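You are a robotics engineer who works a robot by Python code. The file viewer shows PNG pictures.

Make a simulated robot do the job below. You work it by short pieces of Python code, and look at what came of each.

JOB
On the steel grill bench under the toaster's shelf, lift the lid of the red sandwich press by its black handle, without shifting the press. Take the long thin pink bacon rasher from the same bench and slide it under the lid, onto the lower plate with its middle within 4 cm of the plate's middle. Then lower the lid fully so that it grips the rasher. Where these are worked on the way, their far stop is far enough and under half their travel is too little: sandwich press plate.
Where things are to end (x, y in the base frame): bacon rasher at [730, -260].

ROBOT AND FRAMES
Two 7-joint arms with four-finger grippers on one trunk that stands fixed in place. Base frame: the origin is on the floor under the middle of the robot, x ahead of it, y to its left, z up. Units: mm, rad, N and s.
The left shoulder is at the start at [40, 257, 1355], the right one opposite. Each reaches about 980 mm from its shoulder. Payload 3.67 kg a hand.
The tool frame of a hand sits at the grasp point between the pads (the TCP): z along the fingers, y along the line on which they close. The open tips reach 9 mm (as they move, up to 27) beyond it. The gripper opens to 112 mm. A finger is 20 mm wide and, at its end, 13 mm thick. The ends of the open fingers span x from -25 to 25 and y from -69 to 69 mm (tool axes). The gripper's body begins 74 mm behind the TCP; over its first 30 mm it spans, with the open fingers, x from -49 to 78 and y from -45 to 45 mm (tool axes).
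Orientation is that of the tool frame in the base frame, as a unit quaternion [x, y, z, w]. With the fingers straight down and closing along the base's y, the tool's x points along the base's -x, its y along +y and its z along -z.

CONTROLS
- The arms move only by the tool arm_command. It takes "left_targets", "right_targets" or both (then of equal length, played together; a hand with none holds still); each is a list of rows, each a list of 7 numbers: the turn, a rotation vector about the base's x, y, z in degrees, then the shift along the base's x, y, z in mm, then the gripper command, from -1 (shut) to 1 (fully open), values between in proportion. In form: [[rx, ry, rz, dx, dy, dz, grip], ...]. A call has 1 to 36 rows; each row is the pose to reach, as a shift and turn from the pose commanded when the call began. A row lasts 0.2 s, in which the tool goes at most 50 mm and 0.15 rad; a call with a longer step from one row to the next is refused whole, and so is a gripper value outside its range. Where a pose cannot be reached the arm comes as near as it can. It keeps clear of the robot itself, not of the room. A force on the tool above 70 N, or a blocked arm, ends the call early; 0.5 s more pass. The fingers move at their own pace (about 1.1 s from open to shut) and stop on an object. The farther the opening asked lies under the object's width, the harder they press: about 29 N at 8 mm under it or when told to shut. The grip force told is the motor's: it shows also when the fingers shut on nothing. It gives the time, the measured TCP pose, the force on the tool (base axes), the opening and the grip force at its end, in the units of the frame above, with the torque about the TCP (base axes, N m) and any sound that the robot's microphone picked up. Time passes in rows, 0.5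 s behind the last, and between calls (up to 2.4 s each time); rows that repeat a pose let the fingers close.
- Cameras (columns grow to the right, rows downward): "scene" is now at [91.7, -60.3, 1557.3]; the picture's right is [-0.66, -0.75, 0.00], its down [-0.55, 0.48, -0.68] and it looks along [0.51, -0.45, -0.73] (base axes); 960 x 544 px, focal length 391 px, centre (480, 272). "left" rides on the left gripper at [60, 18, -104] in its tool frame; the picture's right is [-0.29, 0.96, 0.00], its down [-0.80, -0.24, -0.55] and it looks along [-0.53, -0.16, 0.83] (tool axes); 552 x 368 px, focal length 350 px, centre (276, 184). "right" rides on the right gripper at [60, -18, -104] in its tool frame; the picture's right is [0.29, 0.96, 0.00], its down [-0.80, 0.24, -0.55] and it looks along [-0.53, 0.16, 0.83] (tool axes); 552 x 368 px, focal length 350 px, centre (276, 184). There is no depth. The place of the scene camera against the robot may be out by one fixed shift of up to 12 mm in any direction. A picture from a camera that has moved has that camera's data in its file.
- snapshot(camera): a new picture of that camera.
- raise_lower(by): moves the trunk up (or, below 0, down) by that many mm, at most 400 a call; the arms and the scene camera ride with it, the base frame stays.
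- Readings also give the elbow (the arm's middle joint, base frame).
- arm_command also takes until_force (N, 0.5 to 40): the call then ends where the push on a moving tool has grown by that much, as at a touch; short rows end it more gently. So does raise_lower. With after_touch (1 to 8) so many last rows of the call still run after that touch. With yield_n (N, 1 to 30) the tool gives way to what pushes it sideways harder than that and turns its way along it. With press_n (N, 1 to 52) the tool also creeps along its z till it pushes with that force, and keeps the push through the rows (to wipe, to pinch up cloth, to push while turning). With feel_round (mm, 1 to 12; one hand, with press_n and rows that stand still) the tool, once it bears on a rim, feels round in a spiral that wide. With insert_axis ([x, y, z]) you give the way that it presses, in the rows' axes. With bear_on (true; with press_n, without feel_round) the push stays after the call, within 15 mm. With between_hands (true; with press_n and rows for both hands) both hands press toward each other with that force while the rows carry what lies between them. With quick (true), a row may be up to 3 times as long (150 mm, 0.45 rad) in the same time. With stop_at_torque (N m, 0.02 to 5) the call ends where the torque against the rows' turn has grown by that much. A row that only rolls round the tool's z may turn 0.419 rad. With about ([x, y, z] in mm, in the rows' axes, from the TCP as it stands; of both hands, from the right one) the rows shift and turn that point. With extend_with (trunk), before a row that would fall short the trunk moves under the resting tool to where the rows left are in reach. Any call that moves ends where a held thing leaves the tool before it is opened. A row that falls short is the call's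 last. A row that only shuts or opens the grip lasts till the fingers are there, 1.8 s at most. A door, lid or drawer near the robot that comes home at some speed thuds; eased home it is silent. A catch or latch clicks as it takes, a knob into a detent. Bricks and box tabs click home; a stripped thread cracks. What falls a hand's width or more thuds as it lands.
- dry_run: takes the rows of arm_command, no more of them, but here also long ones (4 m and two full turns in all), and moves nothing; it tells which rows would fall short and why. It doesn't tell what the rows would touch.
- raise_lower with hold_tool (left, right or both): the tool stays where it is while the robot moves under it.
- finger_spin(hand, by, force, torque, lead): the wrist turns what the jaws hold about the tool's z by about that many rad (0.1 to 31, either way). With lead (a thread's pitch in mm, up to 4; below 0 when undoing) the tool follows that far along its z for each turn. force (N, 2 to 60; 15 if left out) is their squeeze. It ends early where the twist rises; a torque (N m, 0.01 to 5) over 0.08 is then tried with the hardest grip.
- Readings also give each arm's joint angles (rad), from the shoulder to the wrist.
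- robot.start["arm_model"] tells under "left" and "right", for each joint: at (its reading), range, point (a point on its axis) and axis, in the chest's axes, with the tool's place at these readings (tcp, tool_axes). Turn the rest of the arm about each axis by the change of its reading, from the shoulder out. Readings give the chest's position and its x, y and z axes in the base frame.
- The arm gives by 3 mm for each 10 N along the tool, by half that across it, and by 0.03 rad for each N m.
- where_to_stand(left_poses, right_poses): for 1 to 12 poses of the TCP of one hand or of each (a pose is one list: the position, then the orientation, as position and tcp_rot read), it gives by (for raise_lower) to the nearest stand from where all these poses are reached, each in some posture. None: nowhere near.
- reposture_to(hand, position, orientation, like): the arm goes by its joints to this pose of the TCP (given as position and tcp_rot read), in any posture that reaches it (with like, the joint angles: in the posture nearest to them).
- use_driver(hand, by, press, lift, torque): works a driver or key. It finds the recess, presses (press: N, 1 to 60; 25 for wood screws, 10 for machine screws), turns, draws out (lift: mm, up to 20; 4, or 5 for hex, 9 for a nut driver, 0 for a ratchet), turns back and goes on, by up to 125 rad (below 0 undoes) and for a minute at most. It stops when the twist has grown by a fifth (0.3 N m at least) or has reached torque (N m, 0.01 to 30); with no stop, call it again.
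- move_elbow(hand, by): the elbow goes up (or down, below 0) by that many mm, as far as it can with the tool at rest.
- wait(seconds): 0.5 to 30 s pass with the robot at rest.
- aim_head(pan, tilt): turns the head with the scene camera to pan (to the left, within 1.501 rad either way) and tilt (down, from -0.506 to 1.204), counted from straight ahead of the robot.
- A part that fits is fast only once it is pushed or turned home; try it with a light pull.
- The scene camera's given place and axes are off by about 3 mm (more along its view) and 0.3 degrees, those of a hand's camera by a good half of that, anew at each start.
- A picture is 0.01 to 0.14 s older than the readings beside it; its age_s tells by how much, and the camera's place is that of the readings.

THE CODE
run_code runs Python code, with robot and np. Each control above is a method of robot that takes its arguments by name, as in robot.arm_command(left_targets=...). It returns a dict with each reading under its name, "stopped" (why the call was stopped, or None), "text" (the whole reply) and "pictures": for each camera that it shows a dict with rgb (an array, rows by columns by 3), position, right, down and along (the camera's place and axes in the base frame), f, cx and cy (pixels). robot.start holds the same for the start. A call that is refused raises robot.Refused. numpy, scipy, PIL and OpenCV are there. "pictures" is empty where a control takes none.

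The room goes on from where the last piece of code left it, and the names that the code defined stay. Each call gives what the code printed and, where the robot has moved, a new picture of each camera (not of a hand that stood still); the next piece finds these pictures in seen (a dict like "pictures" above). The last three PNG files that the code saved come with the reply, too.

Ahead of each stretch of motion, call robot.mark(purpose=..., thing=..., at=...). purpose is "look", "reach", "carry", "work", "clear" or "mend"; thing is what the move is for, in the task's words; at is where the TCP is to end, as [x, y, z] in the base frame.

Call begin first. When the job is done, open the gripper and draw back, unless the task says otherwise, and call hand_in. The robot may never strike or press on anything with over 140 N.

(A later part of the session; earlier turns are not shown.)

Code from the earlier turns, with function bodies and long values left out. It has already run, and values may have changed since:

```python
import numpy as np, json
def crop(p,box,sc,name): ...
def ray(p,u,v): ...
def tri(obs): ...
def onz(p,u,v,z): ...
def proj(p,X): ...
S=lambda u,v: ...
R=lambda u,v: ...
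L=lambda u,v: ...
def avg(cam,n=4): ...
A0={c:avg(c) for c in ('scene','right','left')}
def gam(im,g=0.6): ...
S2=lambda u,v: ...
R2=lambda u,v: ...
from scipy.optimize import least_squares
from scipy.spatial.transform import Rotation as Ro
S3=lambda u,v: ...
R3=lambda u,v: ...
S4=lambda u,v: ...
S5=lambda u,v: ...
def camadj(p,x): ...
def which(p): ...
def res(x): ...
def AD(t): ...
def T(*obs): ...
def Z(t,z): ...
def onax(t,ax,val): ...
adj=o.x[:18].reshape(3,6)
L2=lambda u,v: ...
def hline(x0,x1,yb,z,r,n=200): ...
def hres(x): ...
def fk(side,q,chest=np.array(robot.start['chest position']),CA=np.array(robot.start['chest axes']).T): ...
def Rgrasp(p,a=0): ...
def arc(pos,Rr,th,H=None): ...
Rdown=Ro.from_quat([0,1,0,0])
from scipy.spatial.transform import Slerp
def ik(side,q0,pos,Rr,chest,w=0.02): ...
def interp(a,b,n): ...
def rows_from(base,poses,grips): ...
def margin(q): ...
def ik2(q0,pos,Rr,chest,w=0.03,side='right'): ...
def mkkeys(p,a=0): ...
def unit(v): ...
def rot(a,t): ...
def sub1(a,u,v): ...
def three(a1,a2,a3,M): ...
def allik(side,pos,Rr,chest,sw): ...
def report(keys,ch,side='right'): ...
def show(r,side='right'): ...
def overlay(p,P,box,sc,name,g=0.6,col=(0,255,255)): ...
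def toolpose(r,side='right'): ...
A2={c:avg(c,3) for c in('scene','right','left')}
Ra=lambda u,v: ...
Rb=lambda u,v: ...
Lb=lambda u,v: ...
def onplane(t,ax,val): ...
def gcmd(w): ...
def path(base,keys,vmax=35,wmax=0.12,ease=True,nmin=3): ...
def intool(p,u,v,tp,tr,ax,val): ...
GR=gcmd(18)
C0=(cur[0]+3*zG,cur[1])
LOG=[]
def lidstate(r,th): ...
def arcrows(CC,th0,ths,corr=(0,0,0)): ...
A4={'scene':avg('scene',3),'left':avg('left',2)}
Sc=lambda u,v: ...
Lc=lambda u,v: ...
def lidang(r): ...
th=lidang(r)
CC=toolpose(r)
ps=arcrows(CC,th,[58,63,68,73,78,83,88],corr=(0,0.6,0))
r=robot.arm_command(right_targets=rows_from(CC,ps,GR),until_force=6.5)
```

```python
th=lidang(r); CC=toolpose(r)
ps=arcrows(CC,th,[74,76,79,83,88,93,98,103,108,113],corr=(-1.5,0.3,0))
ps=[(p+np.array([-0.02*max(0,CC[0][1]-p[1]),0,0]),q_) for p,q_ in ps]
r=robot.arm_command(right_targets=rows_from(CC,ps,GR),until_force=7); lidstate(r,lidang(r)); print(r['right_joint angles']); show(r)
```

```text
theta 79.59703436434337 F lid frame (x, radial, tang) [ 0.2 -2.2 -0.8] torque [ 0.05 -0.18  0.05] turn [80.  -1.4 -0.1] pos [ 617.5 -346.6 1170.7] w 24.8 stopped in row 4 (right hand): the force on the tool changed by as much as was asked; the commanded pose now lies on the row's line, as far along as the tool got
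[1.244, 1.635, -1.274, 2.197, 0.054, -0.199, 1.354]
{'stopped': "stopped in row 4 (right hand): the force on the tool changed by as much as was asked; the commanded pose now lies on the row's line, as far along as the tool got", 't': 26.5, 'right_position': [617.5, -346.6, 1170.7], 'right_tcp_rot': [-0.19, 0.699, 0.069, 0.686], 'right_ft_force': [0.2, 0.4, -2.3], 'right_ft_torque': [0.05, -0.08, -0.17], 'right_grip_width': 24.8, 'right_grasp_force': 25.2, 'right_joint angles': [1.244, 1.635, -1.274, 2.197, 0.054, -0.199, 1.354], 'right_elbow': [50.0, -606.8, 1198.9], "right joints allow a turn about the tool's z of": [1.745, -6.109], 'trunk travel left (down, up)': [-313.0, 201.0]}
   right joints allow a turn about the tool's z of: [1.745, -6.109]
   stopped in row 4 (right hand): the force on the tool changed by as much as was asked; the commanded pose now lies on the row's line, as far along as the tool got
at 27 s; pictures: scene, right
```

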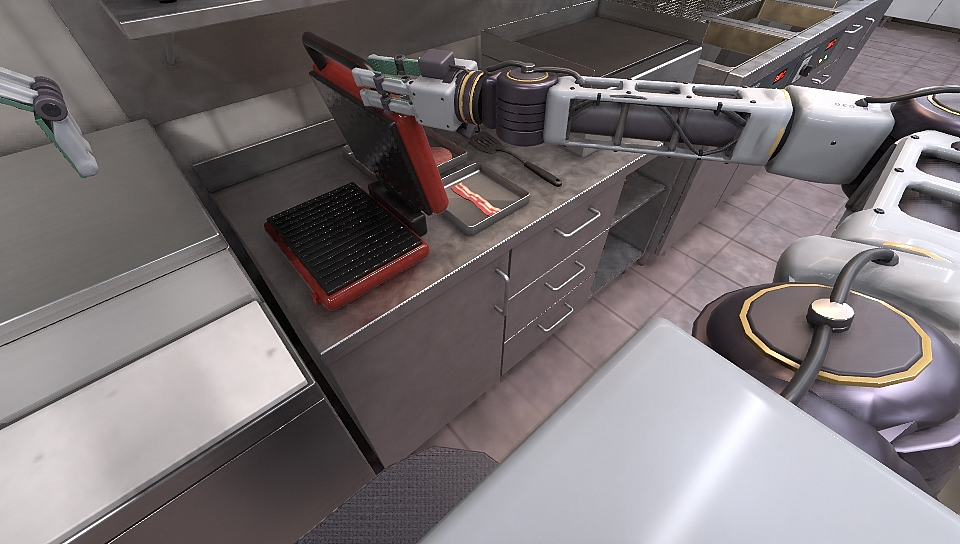

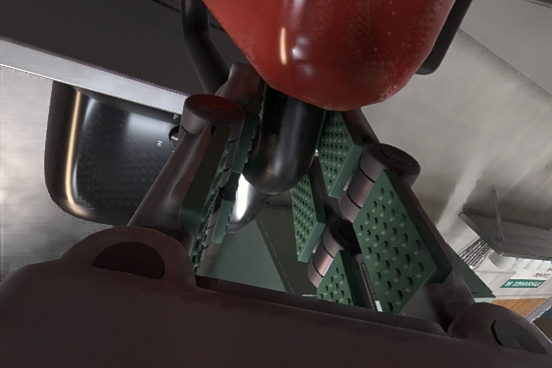

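```python
def fitH():
    D=[(0.6,-108.9,912.9)]+[(float((l[2]*C0[1].inv()).as_rotvec(degrees=True)[0]),l[1][1],l[1][2]) for l in LOG]
    def f(x): 
        r_=[]
        for a,y,z in D:
            d=np.array([y,z])-x[:2]; r_+=[np.linalg.norm(d)-x[2],(np.degrees(np.arctan2(d[1],d[0]))-a-x[3])*2.5]
        return r_
    o=least_squares(f,[-380,895,272,3]); print(o.x.round(1),np.round(o.fun,1)); return o.x
x=fitH(); HG=np.array([0,x[0],x[1]])
th=lidang(r); CC=toolpose(r)
ps=arcrows(CC,th,[82,85,89,94,99,104,109,114,119],corr=(0,-0.8,0))
r=robot.arm_command(right_targets=rows_from(CC,ps,GR),until_force=8); lidstate(r,lidang(r)); print(r['right_joint angles']); show(r)
```

```text
[-384.4  896.9  274.6    2.2] [ 1.4  1.2 -0.3  0.  -1.5 -0.4 -2.   0.2  0.6 -0.8  1.8 -0.3]
theta 91.15520447124796 F lid frame (x, radial, tang) [-0.9  2.7  0.3] torque [ 0.02 -0.17 -0.14] turn [91.6 -2.1 -0.2] pos [ 616.9 -402.6 1173.7] w 24.8 stopped in row 4 (right hand): the force on the tool changed by as much as was asked; the commanded pose now lies on the row's line, as far along as the tool got
[1.925, 1.71, -1.958, 2.108, -0.784, -0.059, 2.311]
{'stopped': "stopped in row 4 (right hand): the force on the tool changed by as much as was asked; the commanded pose now lies on the row's line, as far along as the tool got", 't': 29.7, 'right_position': [616.9, -402.6, 1173.7], 'right_tcp_rot': [-0.118, 0.686, 0.136, 0.705], 'right_ft_force': [-0.9, -0.4, 2.7], 'right_ft_torque': [0.02, 0.14, -0.17], 'right_grip_width': 24.8, 'right_grasp_force': 24.7, 'right_joint angles': [1.925, 1.71, -1.958, 2.108, -0.784, -0.059, 2.311], 'right_elbow': [27.8, -607.4, 1174.4], "right joints allow a turn about the tool's z of": [2.793, -5.934], 'trunk travel left (down, up)': [-313.0, 201.0]}
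   right joints allow a turn about the tool's z of: [2.793, -5.934]
   stopped in row 4 (right hand): the force on the tool changed by as much as was asked; the commanded pose now lies on the row's line, as far along as the tool got
at 30 s; pictures: scene, right
```

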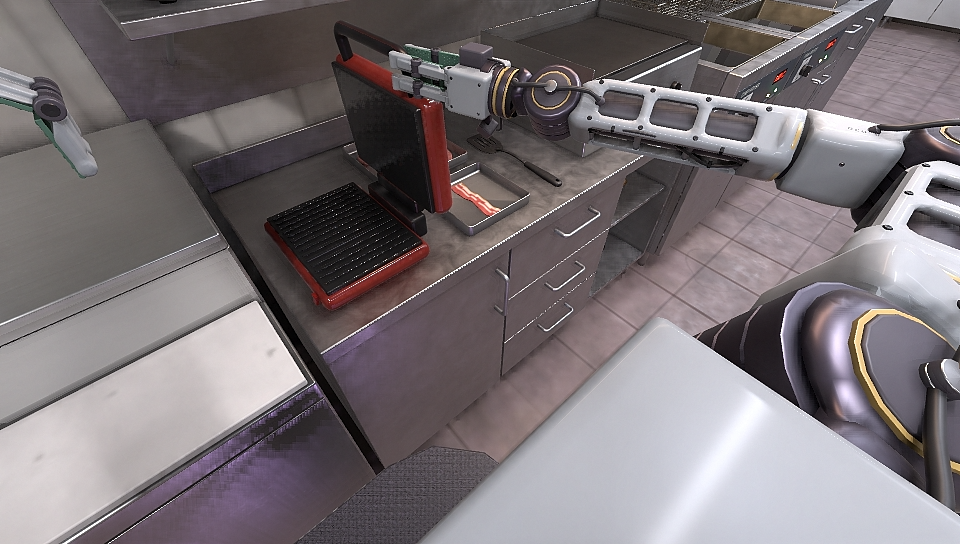

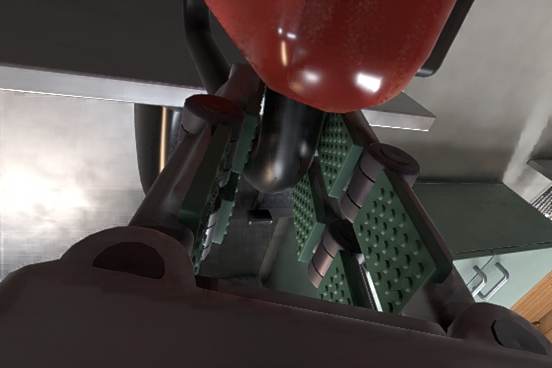

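```python
A5={'scene':avg('scene',2),'right':avg('right',2)}
crop(gam(A5['scene']['rgb']),(90,0,480,240),3,'a.png')
crop(gam(A5['right']['rgb']),(0,0,552,220),3,'b.png')
sA=camadj(A0['scene'],adj[0]); sB=camadj(A2['scene'],adj[0])
crop(gam(A2['scene']['rgb']),(90,0,250,80),8,'c.png')
print({k:v for k,v in A5['right'].items() if k!='rgb'})
```

```text
{'position': array([ 527.9, -455.1, 1110.3]), 'right': array([-0.3342,  0.9033, -0.269 ]), 'down': array([-0.6209,  0.0037,  0.784 ]), 'along': array([0.7092, 0.429 , 0.5595]), 'f': 349.9, 'cx': 276.0, 'cy': 184.0, 'age_s': 0.091}
at 30 s; pictures: a.png, b.png, c.png
```

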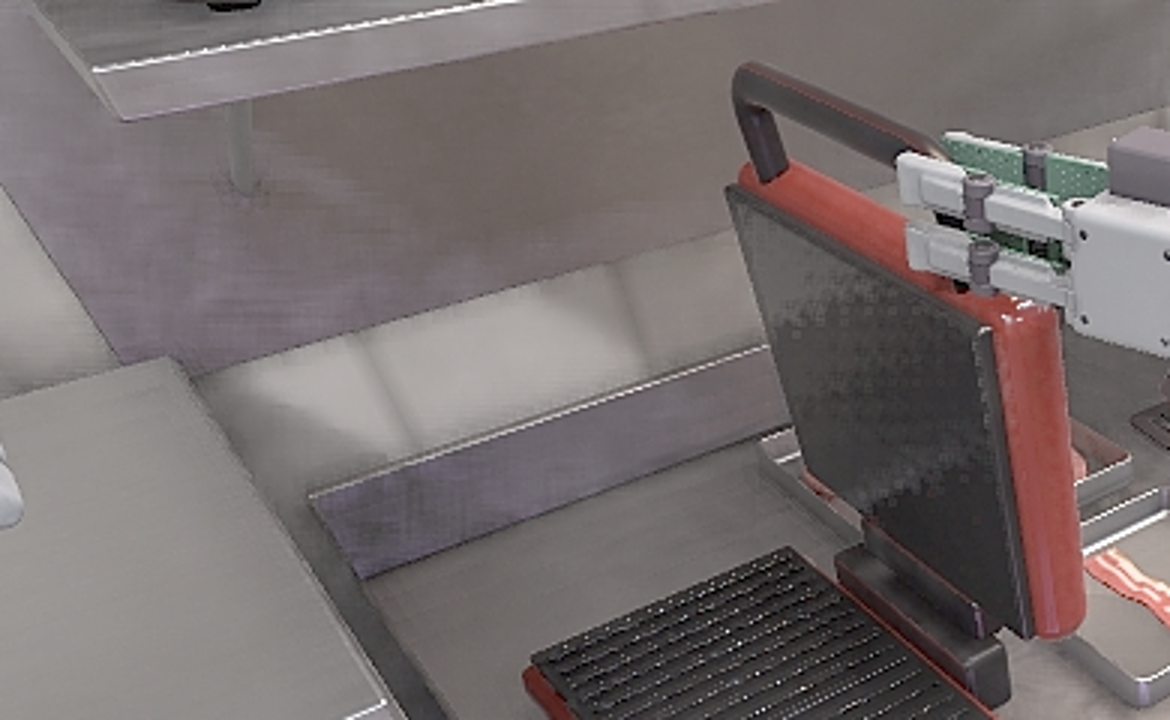

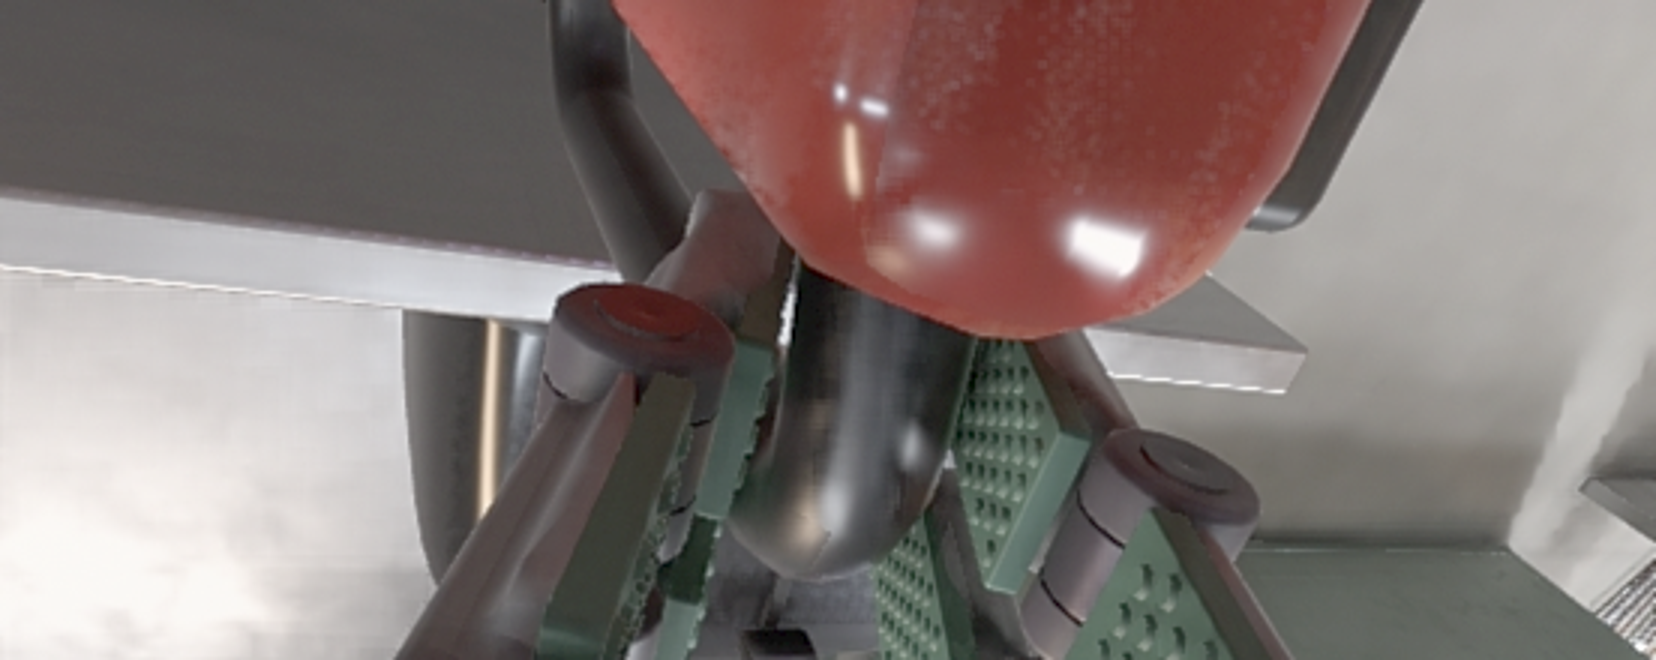

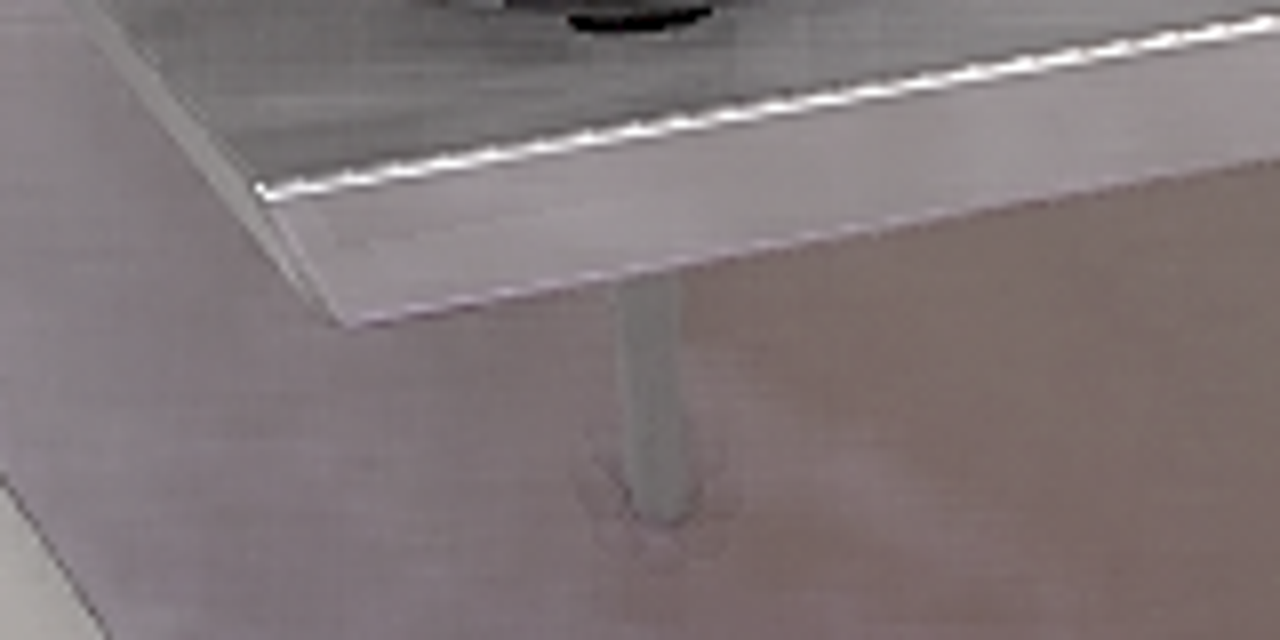

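```python
top=tri([(sA,100+275/3,430/3),(sB,90+266/8,196/8),(A5['right'],1285/3,392/3)]); bot=tri([(sA,100+295/3,460/3),(sB,90+348/8,328/8),(A5['right'],1306/3,351/3)])
print('shelf top',top,'bottom',bot)
if bot[0][2]>1215 or bot[0][0]>860:
    x=fitH(); HG=np.array([0,x[0],x[1]])
    th=lidang(r); CC=toolpose(r)
    ps=arcrows(CC,th,[93,95,98,101,105,109,113,117,121],corr=(0,0.8,0))
    r=robot.arm_command(right_targets=rows_from(CC,ps,GR),until_force=8); lidstate(r,lidang(r)); show(r)
```

```text
shelf top (array([ 810.1, -100.5, 1246.3]), [0.6, 2.6, 3.2]) bottom (array([ 810.9, -101.4, 1228. ]), [0.2, 3.0, 3.1])
[-385.6  897.1  275.5    2. ] [ 1.7  1.6 -0.1  0.3 -1.7 -0.4 -2.3  0.2 -0.2 -0.9  0.9 -0.5  1.7 -0.3]
theta 114.77838762190545 F lid frame (x, radial, tang) [-2.4  1.7  1.1] torque [-0.54 -0.16 -0.04] turn [115.2  -2.8   0.5] pos [ 619.1 -522.5 1138.9] w 24.8 stopped in row 9 (right hand): the force on the tool changed by as much as was asked; the commanded pose now lies on the row's line, as far along as the tool got
{'stopped': "stopped in row 9 (right hand): the force on the tool changed by as much as was asked; the commanded pose now lies on the row's line, as far along as the tool got", 't': 35.7, 'right_position': [619.1, -522.5, 1138.9], 'right_tcp_rot': [0.026, 0.637, 0.274, 0.72], 'right_ft_force': [-2.4, -1.7, 1.1], 'right_ft_torque': [-0.54, 0.1, -0.13], 'right_grip_width': 24.8, 'right_grasp_force': 24.9, 'right_joint angles': [2.536, 1.904, -2.555, 1.85, 0.326, 0.284, 1.395], 'right_elbow': [5.8, -599.1, 1096.6], "right joints allow a turn about the tool's z of": [2.094, -4.363], 'trunk travel left (down, up)': [-315.0, 198.0]}
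   right joints allow a turn about the tool's z of: [2.094, -4.363]
   stopped in row 9 (right hand): the force on the tool changed by as much as was asked; the commanded pose now lies on the row's line, as far along as the tool got
at 36 s; pictures: scene, right
```

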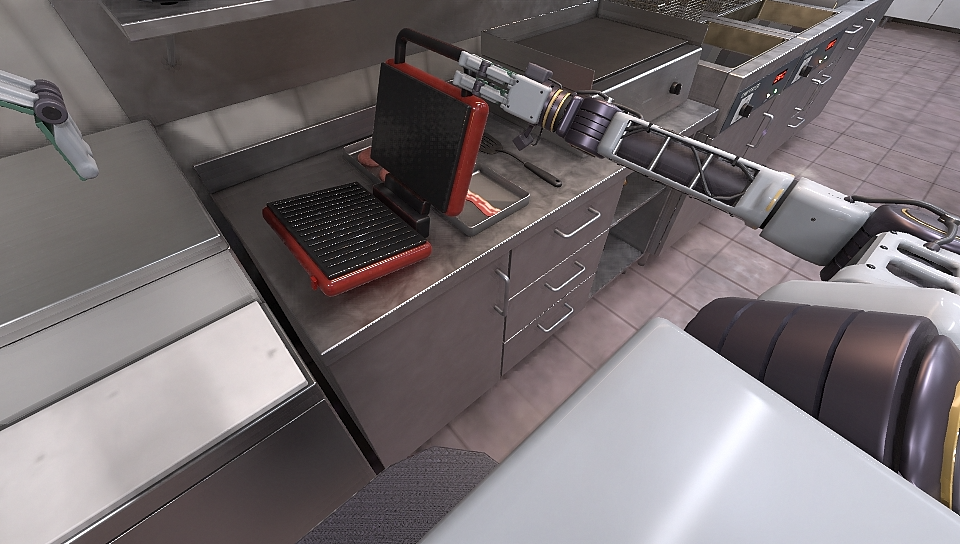

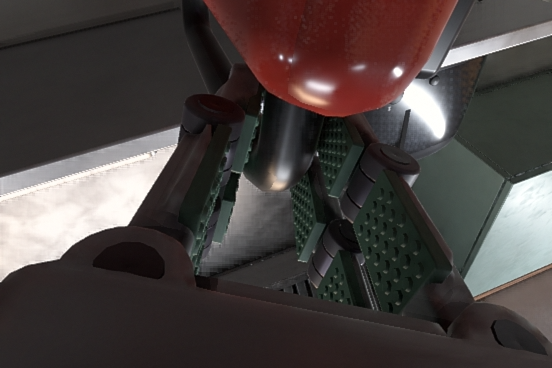

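```python
A6={'scene':avg('scene',3),'left':avg('left',2)}
a=gam(A5['scene']['rgb']);b=gam(A6['scene']['rgb'])
crop(a,(250,170,470,320),6,'a.png');crop(b,(250,170,470,320),6,'b.png')
crop(gam(A6['left']['rgb']),(0,60,280,330),4,'c.png')
```

```text
at 36 s; pictures: a.png, b.png, c.png
```

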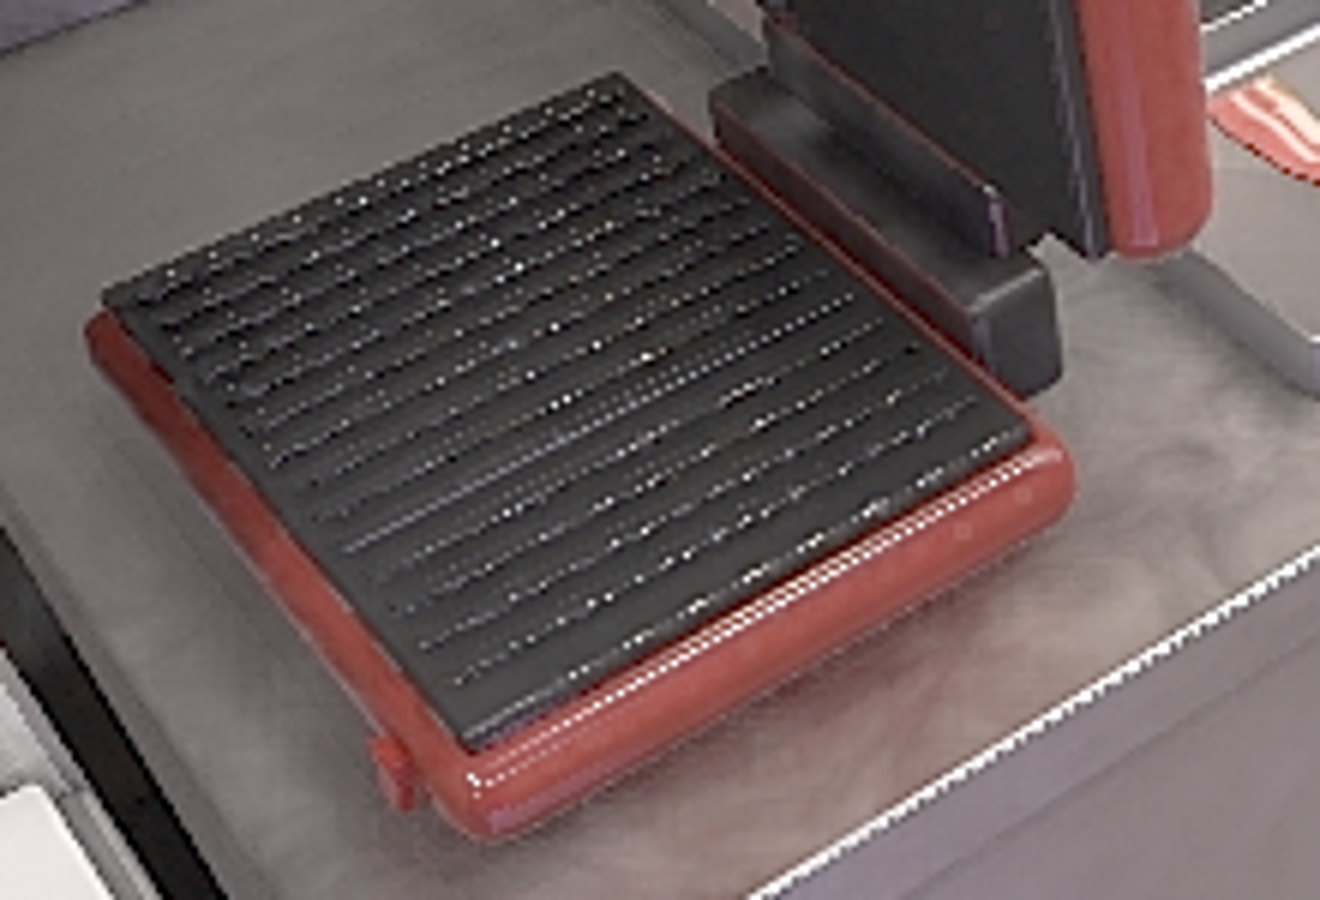

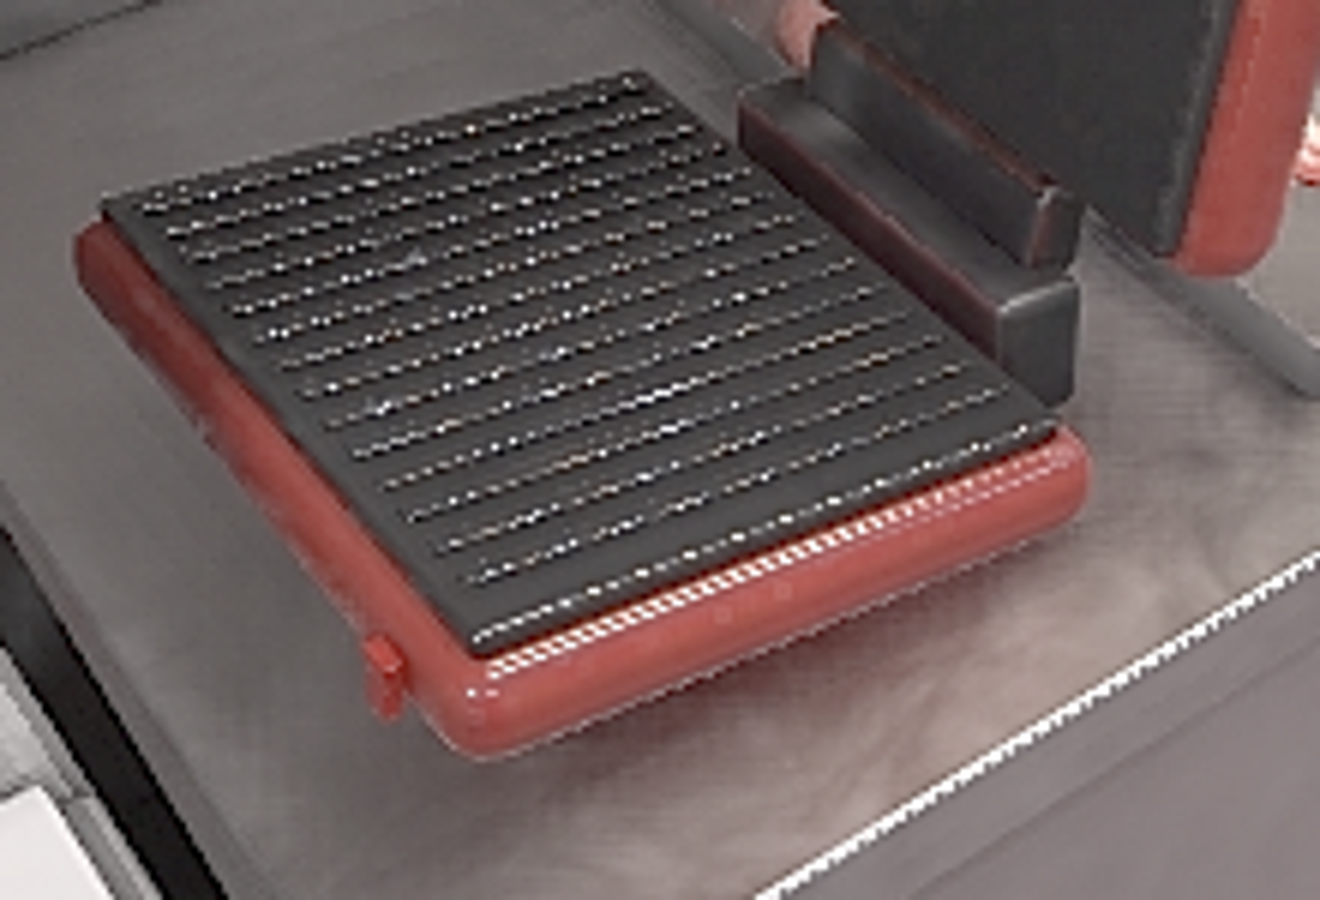

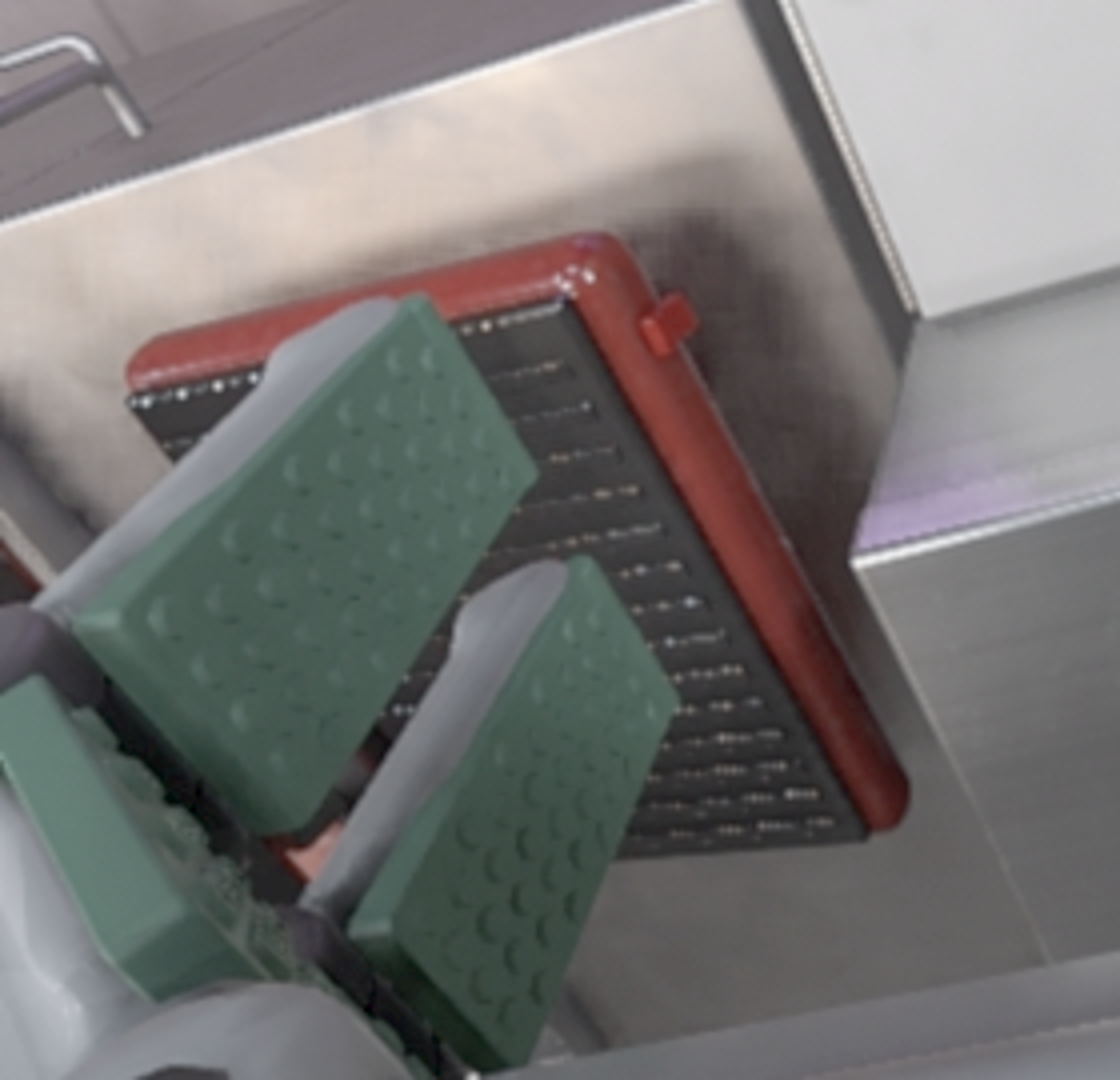

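```python
Sd=lambda p:(lambda u,v:(camadj(p,adj[0]),250+u/6,170+v/6))
Ld=lambda p:(lambda u,v:(p,u/4,60+v/4))
s5,s6,l4,l6=Sd(A5['scene']),Sd(A6['scene']),Ld(A4['left']),Ld(A6['left'])
B5=np.array([tri([s5(468,738),l4(625,252)])[0],tri([s5(1030,428),l4(150,402)])[0],tri([s5(102,292),l4(900,775)])[0]])
B6=np.array([tri([s6(474,638),l6(566,304)])[0],tri([s6(1053,418),l6(128,402)])[0],tri([s6(104,198),l6(866,838)])[0]])
print(B5,B6,B6-B5,sep='\n')
Rr,_=Ro.align_vectors(B6-B6.mean(0),B5-B5.mean(0)); rv=Rr.as_rotvec(degrees=True); print('rot',rv)
t_=B6.mean(0)-Rr.apply(B5.mean(0)); M=np.eye(2)-Ro.from_euler('x',rv[0],degrees=True).as_matrix()[1:,1:]
c5,c6=B5.mean(0)[1:],B6.mean(0)[1:]
print('pivot',np.linalg.solve(M,c6-Ro.from_euler('x',rv[0],degrees=True).as_matrix()[1:,1:]@c5))
```

```text
[[ 590.4 -156.3  875.9]
 [ 592.8 -354.   877.4]
 [ 855.4 -154.   878.5]]
[[ 590.  -168.3  911.8]
 [ 588.5 -360.   882. ]
 [ 855.5 -167.5  912.8]]
[[ -0.4 -12.   35.9]
 [ -4.3  -6.    4.6]
 [  0.1 -13.5  34.3]]
rot [ 9.26789386  0.44253132 -0.84364059]
pivot [-380.48942691  824.96205061]
at 36 s; pictures: none, as the robot has not moved
```

```python
CC=toolpose(r); PV=np.array([0,-375,821.])
ps=[arc(CC[0]+[-0.6,0,0],CC[1],-a,PV) for a in(0.6,1.8,3.3,4.8,6.2,7.4,8.3,8.9,9.3)]
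ps.append(arc(*ps[-1],-0.6,np.array([0,-384,897.])))
robot.mark(purpose='mend',thing='sandwich press, rocked up on its rear feet',at=[float(v) for v in ps[-1][0].round()])
rows=rows_from(CC,ps,GR); print(robot.dry_run(right_targets=rows)['text'][:200])
r=robot.arm_command(right_targets=rows); lidstate(r,lidang(r)); show(r); print(ps[-1][0])
A7={'scene':avg('scene',3),'left':avg('left',2)}
crop(gam(A7['scene']['rgb']),(250,170,470,320),6,'b.png')
crop(gam(A7['left']['rgb']),(0,60,280,330),4,'c.png')
```

```text
every row is in reach
theta 104.74773595398223 F lid frame (x, radial, tang) [ 0.1  6.2 -0.6] torque [-0.38 -0.15  0.27] turn [105.2  -2.8   0.7] pos [ 616.9 -467.3 1163.5] w 24.8 None
{'stopped': None, 't': 38.2, 'right_position': [616.9, -467.3, 1163.5], 'right_tcp_rot': [-0.037, 0.658, 0.217, 0.72], 'right_ft_force': [0.1, -1.0, 6.1], 'right_ft_torque': [-0.38, -0.22, -0.21], 'right_grip_width': 24.8, 'right_grasp_force': 24.4, 'right_joint angles': [2.482, 1.855, -2.48, 1.981, 0.274, 0.136, 1.33], 'right_elbow': [11.1, -599.8, 1115.9], "right joints allow a turn about the tool's z of": [2.269, -4.712], 'trunk travel left (down, up)': [-315.0, 198.0]}
   right joints allow a turn about the tool's z of: [2.269, -4.712]
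[ 618.5        -466.4437137  1159.43571815]
at 38 s; pictures: scene, right, b.png, c.png
```

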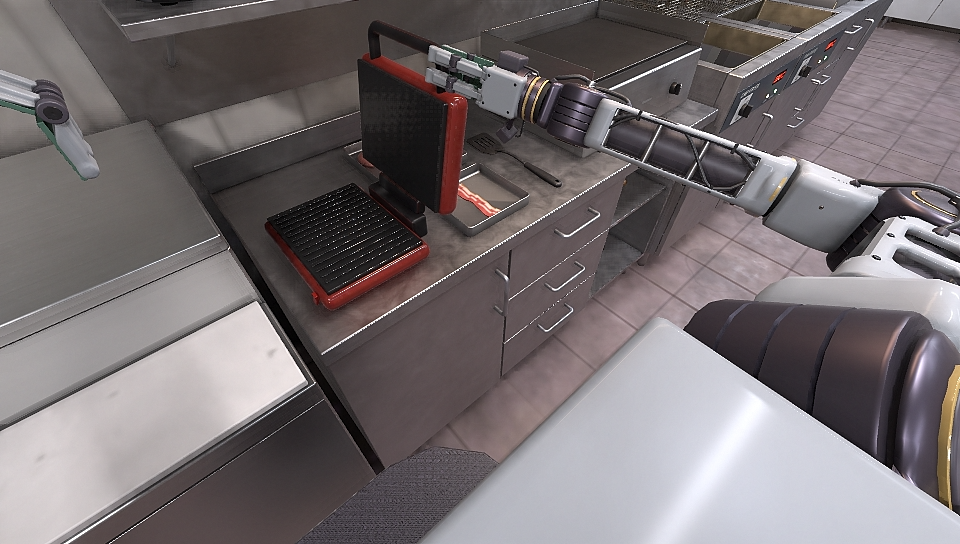

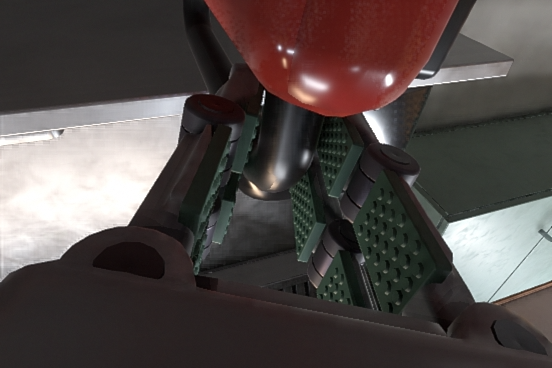

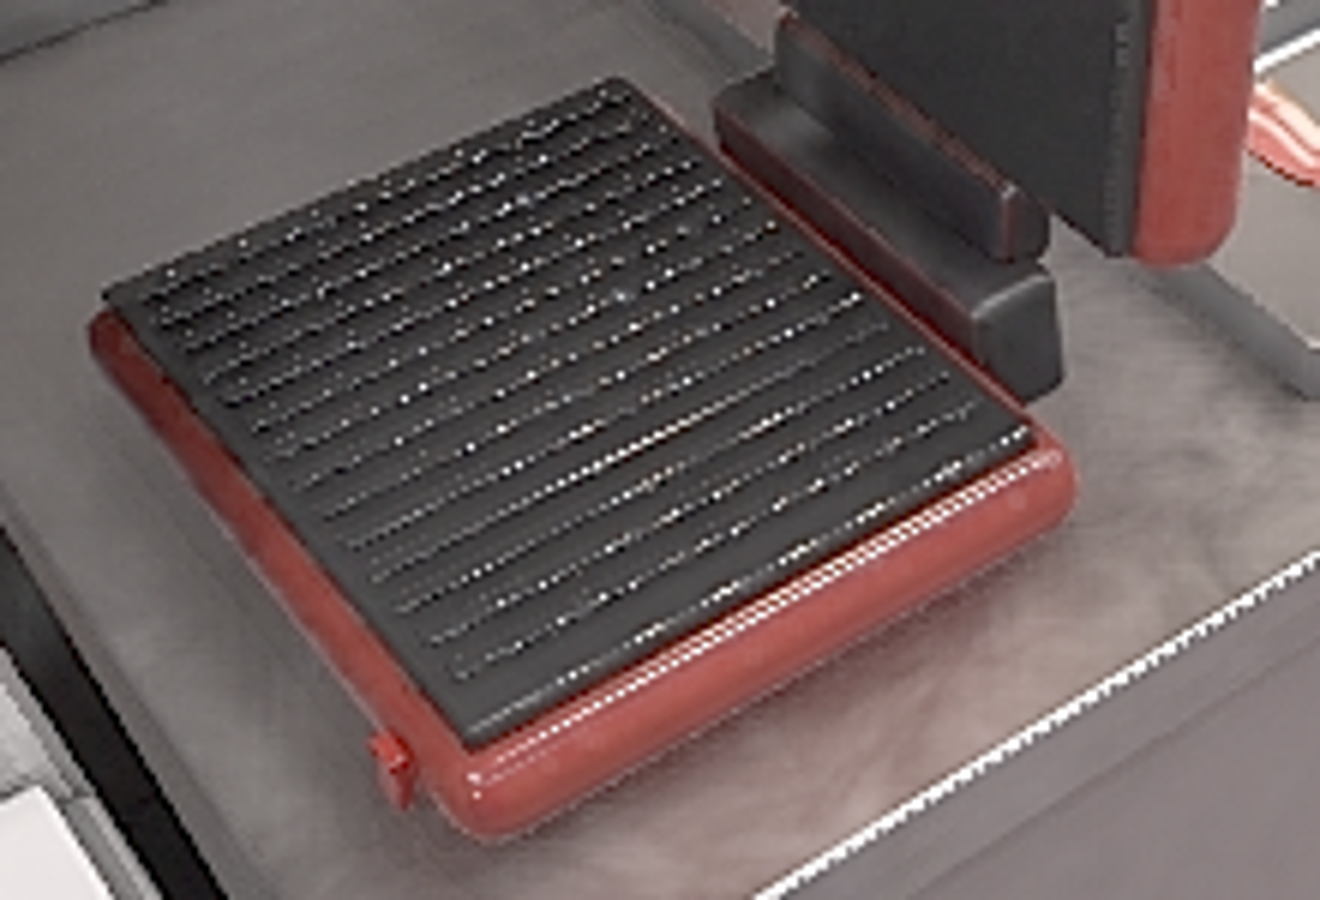

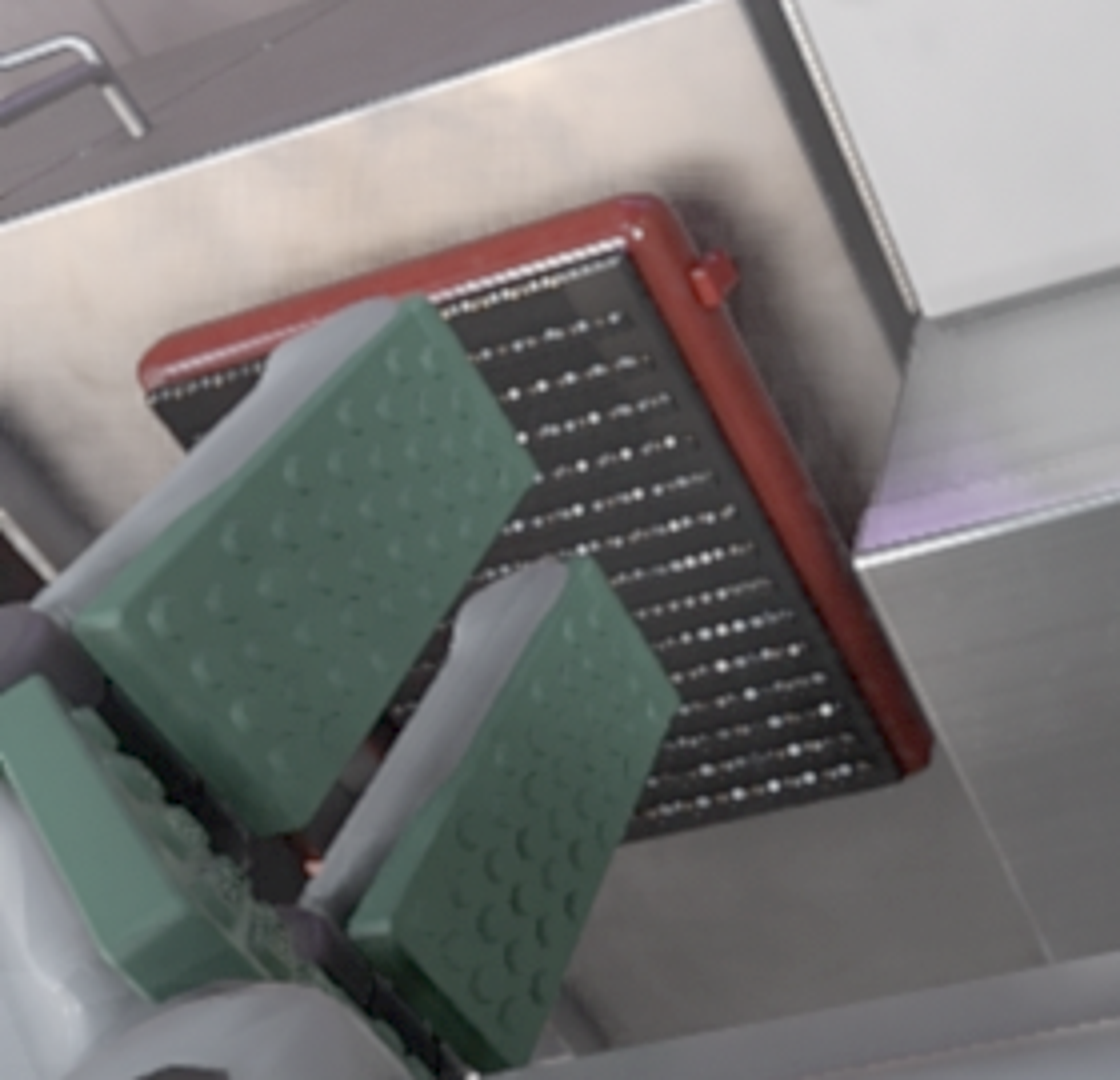

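```python
CC=ps[-1]; OPEN=toolpose(r); rad=Ro.from_euler('x',105,degrees=True).apply([0,1,0]); zt=CC[1].apply([0,0,1])
p1=CC[0]+4.5*rad
ps=[(CC[0]+3*rad,CC[1]),(p1,CC[1]),(p1,CC[1])]+[(p1+rad*k-zt*d,CC[1]) for d,k in((8,1),(26,2),(50,2),(74,2),(90,2))]
robot.mark(purpose='clear',thing='black handle of the sandwich press',at=[float(v) for v in ps[-1][0].round()])
rows=rows_from(CC,ps,gcmd(58)); print(robot.dry_run(right_targets=rows)['text'][:200])
r=robot.arm_command(right_targets=rows); show(r); CC=ps[-1]
keys=[(np.array([520,-590,1040.]),Ro.from_euler('y',-35,degrees=True)*Rdown),(np.array([610,-585,950.]),Rdown),(np.array([665,-568,850.]),Rdown),(np.array([665,-570,950.]),Rdown),(np.array([480,-540,990.]),Rdown),(np.array([480,-280,990.]),Rdown),(np.array([715,-255,980.]),Rdown),(np.array([715,-255,895.]),Rdown)]
print(robot.dry_run(right_targets=rows_from(CC,keys,0.))['text'][:400])
```

```text
every row is in reach
{'stopped': None, 't': 40.8, 'right_position': [530.9, -499.9, 1156.7], 'right_tcp_rot': [-0.032, 0.66, 0.222, 0.717], 'right_ft_force': [0.2, -0.7, 0.2], 'right_ft_torque': [0.0, 0.0, 0.05], 'right_grip_width': 58.3, 'right_grasp_force': 0.0, 'right_joint angles': [2.005, 2.058, -2.035, 2.112, 0.159, 0.267, 1.475], 'right_elbow': [-80.7, -578.4, 1123.5], "right joints allow a turn about the tool's z of": [2.269, -5.585], 'trunk travel left (down, up)': [-315.0, 198.0]}
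   right joints allow a turn about the tool's z of: [2.269, -5.585]
right hand would fall short: row 3, 6, 7, 8 (row 3: joint 1, 2 at its end (1 is at the shoulder); short by 13.0 mm and 0.0 rad; another posture of the arm reaches the last pose; with extend_with the robot looks for a place from which the rows are in reach)
at 41 s; pictures: scene, right
```

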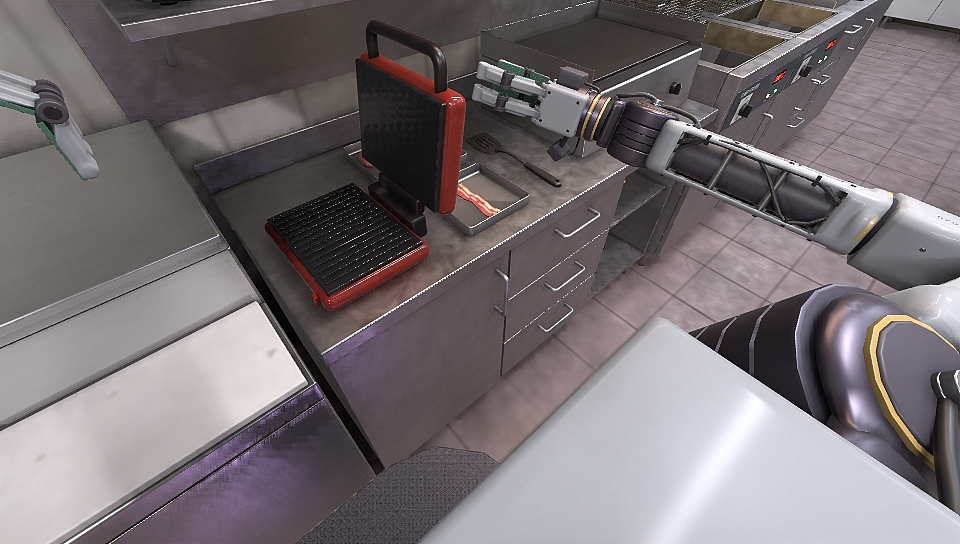

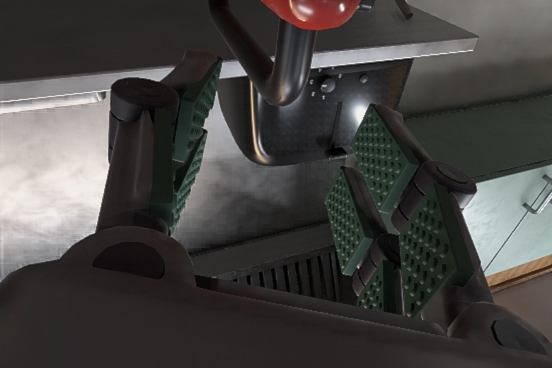

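```python
qn=np.array(r['right_joint angles']); chn=np.array(r['chest position']); print(chn)
def boxdist(P,lo,hi): return np.linalg.norm(np.maximum(0,np.maximum(np.array(lo)-P,P-np.array(hi))),axis=-1)
def handpts(p,Rm,w=58):
    Pt=[[x,y,z] for x in(-25,25) for y in(-w/2-13,w/2+13) for z in(22,-10)]+[[x,y,-30] for x in(-27,27) for y in(-w/2-24,w/2+24)]
    Pt+=[[x,y,z] for x in(-49,15,78) for y in(-45,0,45) for z in(-74,-104,-135)]
    return p+np.array(Pt)@Rm.T
def liddist(P,th=105):
    Q=Ro.from_euler('x',-th,degrees=True).apply(P-[0,-384,897])+[0,-384,897]
    return np.minimum(boxdist(Q,[580,-368,880],[878,-139,948]),boxdist(Q,[614,-140,896],[845,-80,918]))
def clear(q,ch,w=58):
    p,Rm,J=fk('right',q,ch); p=p+np.array([0,0,0]); H=handpts(p,Rm,w)
    fore=np.linspace(J[3],J[5],15); wr=np.linspace(J[5],p-Rm[:,2]*135,4)
    return dict(lid=min(liddist(H).min(),liddist(fore).min()-45,liddist(wr).min()-58),bench=boxdist(H,[528,-1400,0],[1140,-95,845]).min(),base=boxdist(H,[580,-400,800],[878,-130,880]).min(),
      shelf=min(boxdist(H,[810,-1000,1228],[1140,-100,1500]).min(),boxdist(wr,[810,-1000,1228],[1140,-100,1500]).min()-58),grill=min(boxdist(H,[635,-1400,800],[1060,-915,1060]).min(),boxdist(fore,[635,-1400,800],[1060,-915,1060]).min()-45))
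for tgt,pit in (([520,-610,980],-20),([560,-620,970],-15),([600,-620,960],-12),([560,-650,970],-15)):
  Rt=Ro.from_euler('y',pit,degrees=True)*Rdown
  for sw,q1,m in allik('right',np.array(tgt,float),Rt,chn,[70,90,110]):
    if q1[1]<np.pi/2 and q1[5]<0 and m>0:
        Q=[qn+(q1-qn)*t for t in np.linspace(0,1,21)]; Pp=np.array([fk('right',q,chn)[0] for q in Q]); a,b=Pp[0],Pp[-1]
        tt=np.clip((Pp-a)@(b-a)/((b-a)@(b-a)),0,1); dev=np.linalg.norm(Pp-a-tt[:,None]*(b-a),axis=1).max()
        cl=[clear(q,chn) for q in Q]
        print(tgt,sw,q1.round(2),round(m,2),'dev',dev.round(),Pp.min(0).round(),Pp.max(0).round(),{k:round(min(c[k] for c in cl)) for k in cl[0]})
```

```text
[   4.2   -1.8 1193.7]
[520, -610, 980] 110 [-0.18  1.28  0.39  1.73  1.3  -1.46  0.05] 0.55 dev 141.0 [ 520. -610.  980.] [ 649. -499. 1208.] {'lid': 22, 'bench': 108, 'base': 187, 'shelf': 136, 'grill': 271}
[560, -620, 970] 90 [ 1.44  1.48 -1.46  1.52  1.55 -1.29  0.04] 0.71 dev 122.0 [ 526. -688.  970.] [ 598. -499. 1161.] {'lid': 26, 'bench': 97, 'base': 192, 'shelf': 205, 'grill': 179}
[560, -620, 970] 110 [ 0.4   1.28 -0.19  1.52  1.29 -1.52  0.01] 0.49 dev 170.0 [ 526. -654.  970.] [ 643. -499. 1198.] {'lid': 33, 'bench': 97, 'base': 192, 'shelf': 140, 'grill': 218}
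[600, -620, 960] 70 [ 2.22  1.23 -2.48  1.34  1.85 -1.14 -0.02] 0.09 dev 64.0 [ 526. -643.  950.] [ 638. -499. 1161.] {'lid': 5, 'bench': 73, 'base': 186, 'shelf': 203, 'grill': 221}
[600, -620, 960] 90 [ 1.48  1.33 -1.51  1.34  1.55 -1.34  0.01] 0.67 dev 134.0 [ 526. -703.  960.] [ 623. -499. 1161.] {'lid': 23, 'bench': 88, 'base': 186, 'shelf': 189, 'grill': 163}
[600, -620, 960] 110 [ 0.81  1.21 -0.59  1.34  1.27 -1.54 -0.03] 0.47 dev 187.0 [ 526. -694.  960.] [ 653. -499. 1189.] {'lid': 33, 'bench': 88, 'base': 186, 'shelf': 135, 'grill': 179}
[560, -650, 970] 90 [ 1.45  1.47 -1.46  1.44  1.57 -1.29 -0.04] 0.71 dev 120.0 [ 526. -714.  970.] [ 595. -499. 1161.] {'lid': 26, 'bench': 97, 'base': 220, 'shelf': 206, 'grill': 154}
[560, -650, 970] 110 [ 0.44  1.29 -0.22  1.44  1.3  -1.51 -0.07] 0.5 dev 179.0 [ 526. -684.  970.] [ 640. -499. 1200.] {'lid': 33, 'bench': 97, 'base': 220, 'shelf': 141, 'grill': 188}
at 41 s; pictures: none, as the robot has not moved
```

```python
robot.mark(purpose='reach',thing='bacon rasher',at=[668,-568,845])
Rt=Ro.from_euler('y',-15,degrees=True)*Rdown
mid=Slerp([0,1],Ro.concatenate([CC[1],Rt]))(0.45)
ps=path(CC,[(np.array([505,-615,1070.]),mid)],vmax=35,wmax=0.11)
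rows=rows_from(CC,ps,gcmd(58)); print(len(rows),robot.dry_run(right_targets=rows)['text'][:200])
r=robot.arm_command(right_targets=rows); show(r); CC=ps[-1]
qn=np.array(r['right_joint angles']); chn=np.array(r['chest position'])
for tgt,pit in (([560,-610,960],-15),([590,-605,950],-12),([560,-630,960],-15)):
  Rt=Ro.from_euler('y',pit,degrees=True)*Rdown
  for sw,q1,m in allik('right',np.array(tgt,float),Rt,chn,[70,80,90,100]):
    if q1[1]<np.pi/2 and q1[5]<0 and m>0:
        Q=[qn+(q1-qn)*t for t in np.linspace(0,1,21)]; Pp=np.array([fk('right',q,chn)[0] for q in Q]); a,b=Pp[0],Pp[-1]
        tt=np.clip((Pp-a)@(b-a)/((b-a)@(b-a)),0,1); dev=np.linalg.norm(Pp-a-tt[:,None]*(b-a),axis=1).max()
        cl=[clear(q,chn) for q in Q]
        print(tgt,sw,q1.round(2),round(m,2),'dev',dev.round(),Pp.min(0).round(),Pp.max(0).round(),{k:round(min(c[k] for c in cl)) for k in cl[0]})
```

```text
8 every row is in reach
{'stopped': None, 't': 42.9, 'right_position': [502.1, -615.9, 1072.7], 'right_tcp_rot': [-0.018, 0.866, 0.131, 0.482], 'right_ft_force': [0.4, -0.1, -0.1], 'right_ft_torque': [-0.02, -0.03, 0.0], 'right_grip_width': 58.3, 'right_grasp_force': 0.0, 'right_joint angles': [1.086, 2.033, -1.285, 1.888, -0.595, 0.496, 2.41], 'right_elbow': [-69.7, -583.2, 1268.1], "right joints allow a turn about the tool's z of": [1.92, -5.76], 'trunk travel left (down, up)': [-315.0, 198.0]}
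   right joints allow a turn about the tool's z of: [1.92, -5.76]
[560, -610, 960] 80 [ 2.36  1.43 -2.5   1.55  1.66 -1.16  0.07] 0.06 dev 123.0 [ 497. -705.  953.] [ 612. -610. 1099.] {'lid': 71, 'bench': 75, 'base': 180, 'shelf': 221, 'grill': 159}
[560, -610, 960] 90 [ 1.28  1.48 -1.31  1.55  1.53 -1.28  0.07] 0.73 dev 166.0 [ 497. -744.  960.] [ 604. -610. 1144.] {'lid': 71, 'bench': 87, 'base': 180, 'shelf': 187, 'grill': 126}
[560, -610, 960] 100 [ 0.54  1.39 -0.46  1.55  1.4  -1.39  0.06] 0.62 dev 188.0 [ 497. -720.  960.] [ 636. -610. 1182.] {'lid': 71, 'bench': 87, 'base': 180, 'shelf': 143, 'grill': 152}
[590, -605, 950] 70 [ 2.25  1.25 -2.52  1.41  1.82 -1.11  0.03] 0.04 dev 108.0 [ 497. -690.  932.] [ 637. -605. 1086.] {'lid': 53, 'bench': 53, 'base': 169, 'shelf': 215, 'grill': 174}
[590, -605, 950] 80 [ 1.93  1.33 -2.08  1.41  1.67 -1.21  0.05] 0.48 dev 144.0 [ 497. -730.  946.] [ 623. -605. 1105.] {'lid': 53, 'bench': 68, 'base': 169, 'shelf': 207, 'grill': 133}
[590, -605, 950] 90 [ 1.4   1.36 -1.44  1.41  1.53 -1.32  0.05] 0.69 dev 176.0 [ 497. -754.  950.] [ 620. -605. 1136.] {'lid': 53, 'bench': 78, 'base': 169, 'shelf': 181, 'grill': 112}
[590, -605, 950] 100 [ 0.93  1.31 -0.86  1.41  1.39 -1.43  0.04] 0.58 dev 197.0 [ 497. -749.  950.] [ 636. -605. 1168.] {'lid': 53, 'bench': 78, 'base': 169, 'shelf': 149, 'grill': 123}
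[560, -630, 960] 80 [ 2.33  1.43 -2.48  1.49  1.68 -1.17  0.01] 0.09 dev 124.0 [ 497. -723.  952.] [ 608. -615. 1099.] {'lid': 89, 'bench': 74, 'base': 199, 'shelf': 223, 'grill': 141}
[560, -630, 960] 90 [ 1.28  1.47 -1.31  1.49  1.54 -1.28  0.02] 0.73 dev 173.0 [ 497. -761.  960.] [ 600. -615. 1145.] {'lid': 89, 'bench': 87, 'base': 199, 'shelf': 189, 'grill': 110}
[560, -630, 960] 100 [ 0.56  1.39 -0.47  1.49  1.41 -1.39  0.01] 0.62 dev 195.0 [ 497. -740.  960.] [ 632. -615. 1184.] {'lid': 85, 'bench': 87, 'base': 199, 'shelf': 144, 'grill': 134}
at 43 s; pictures: scene, right
```

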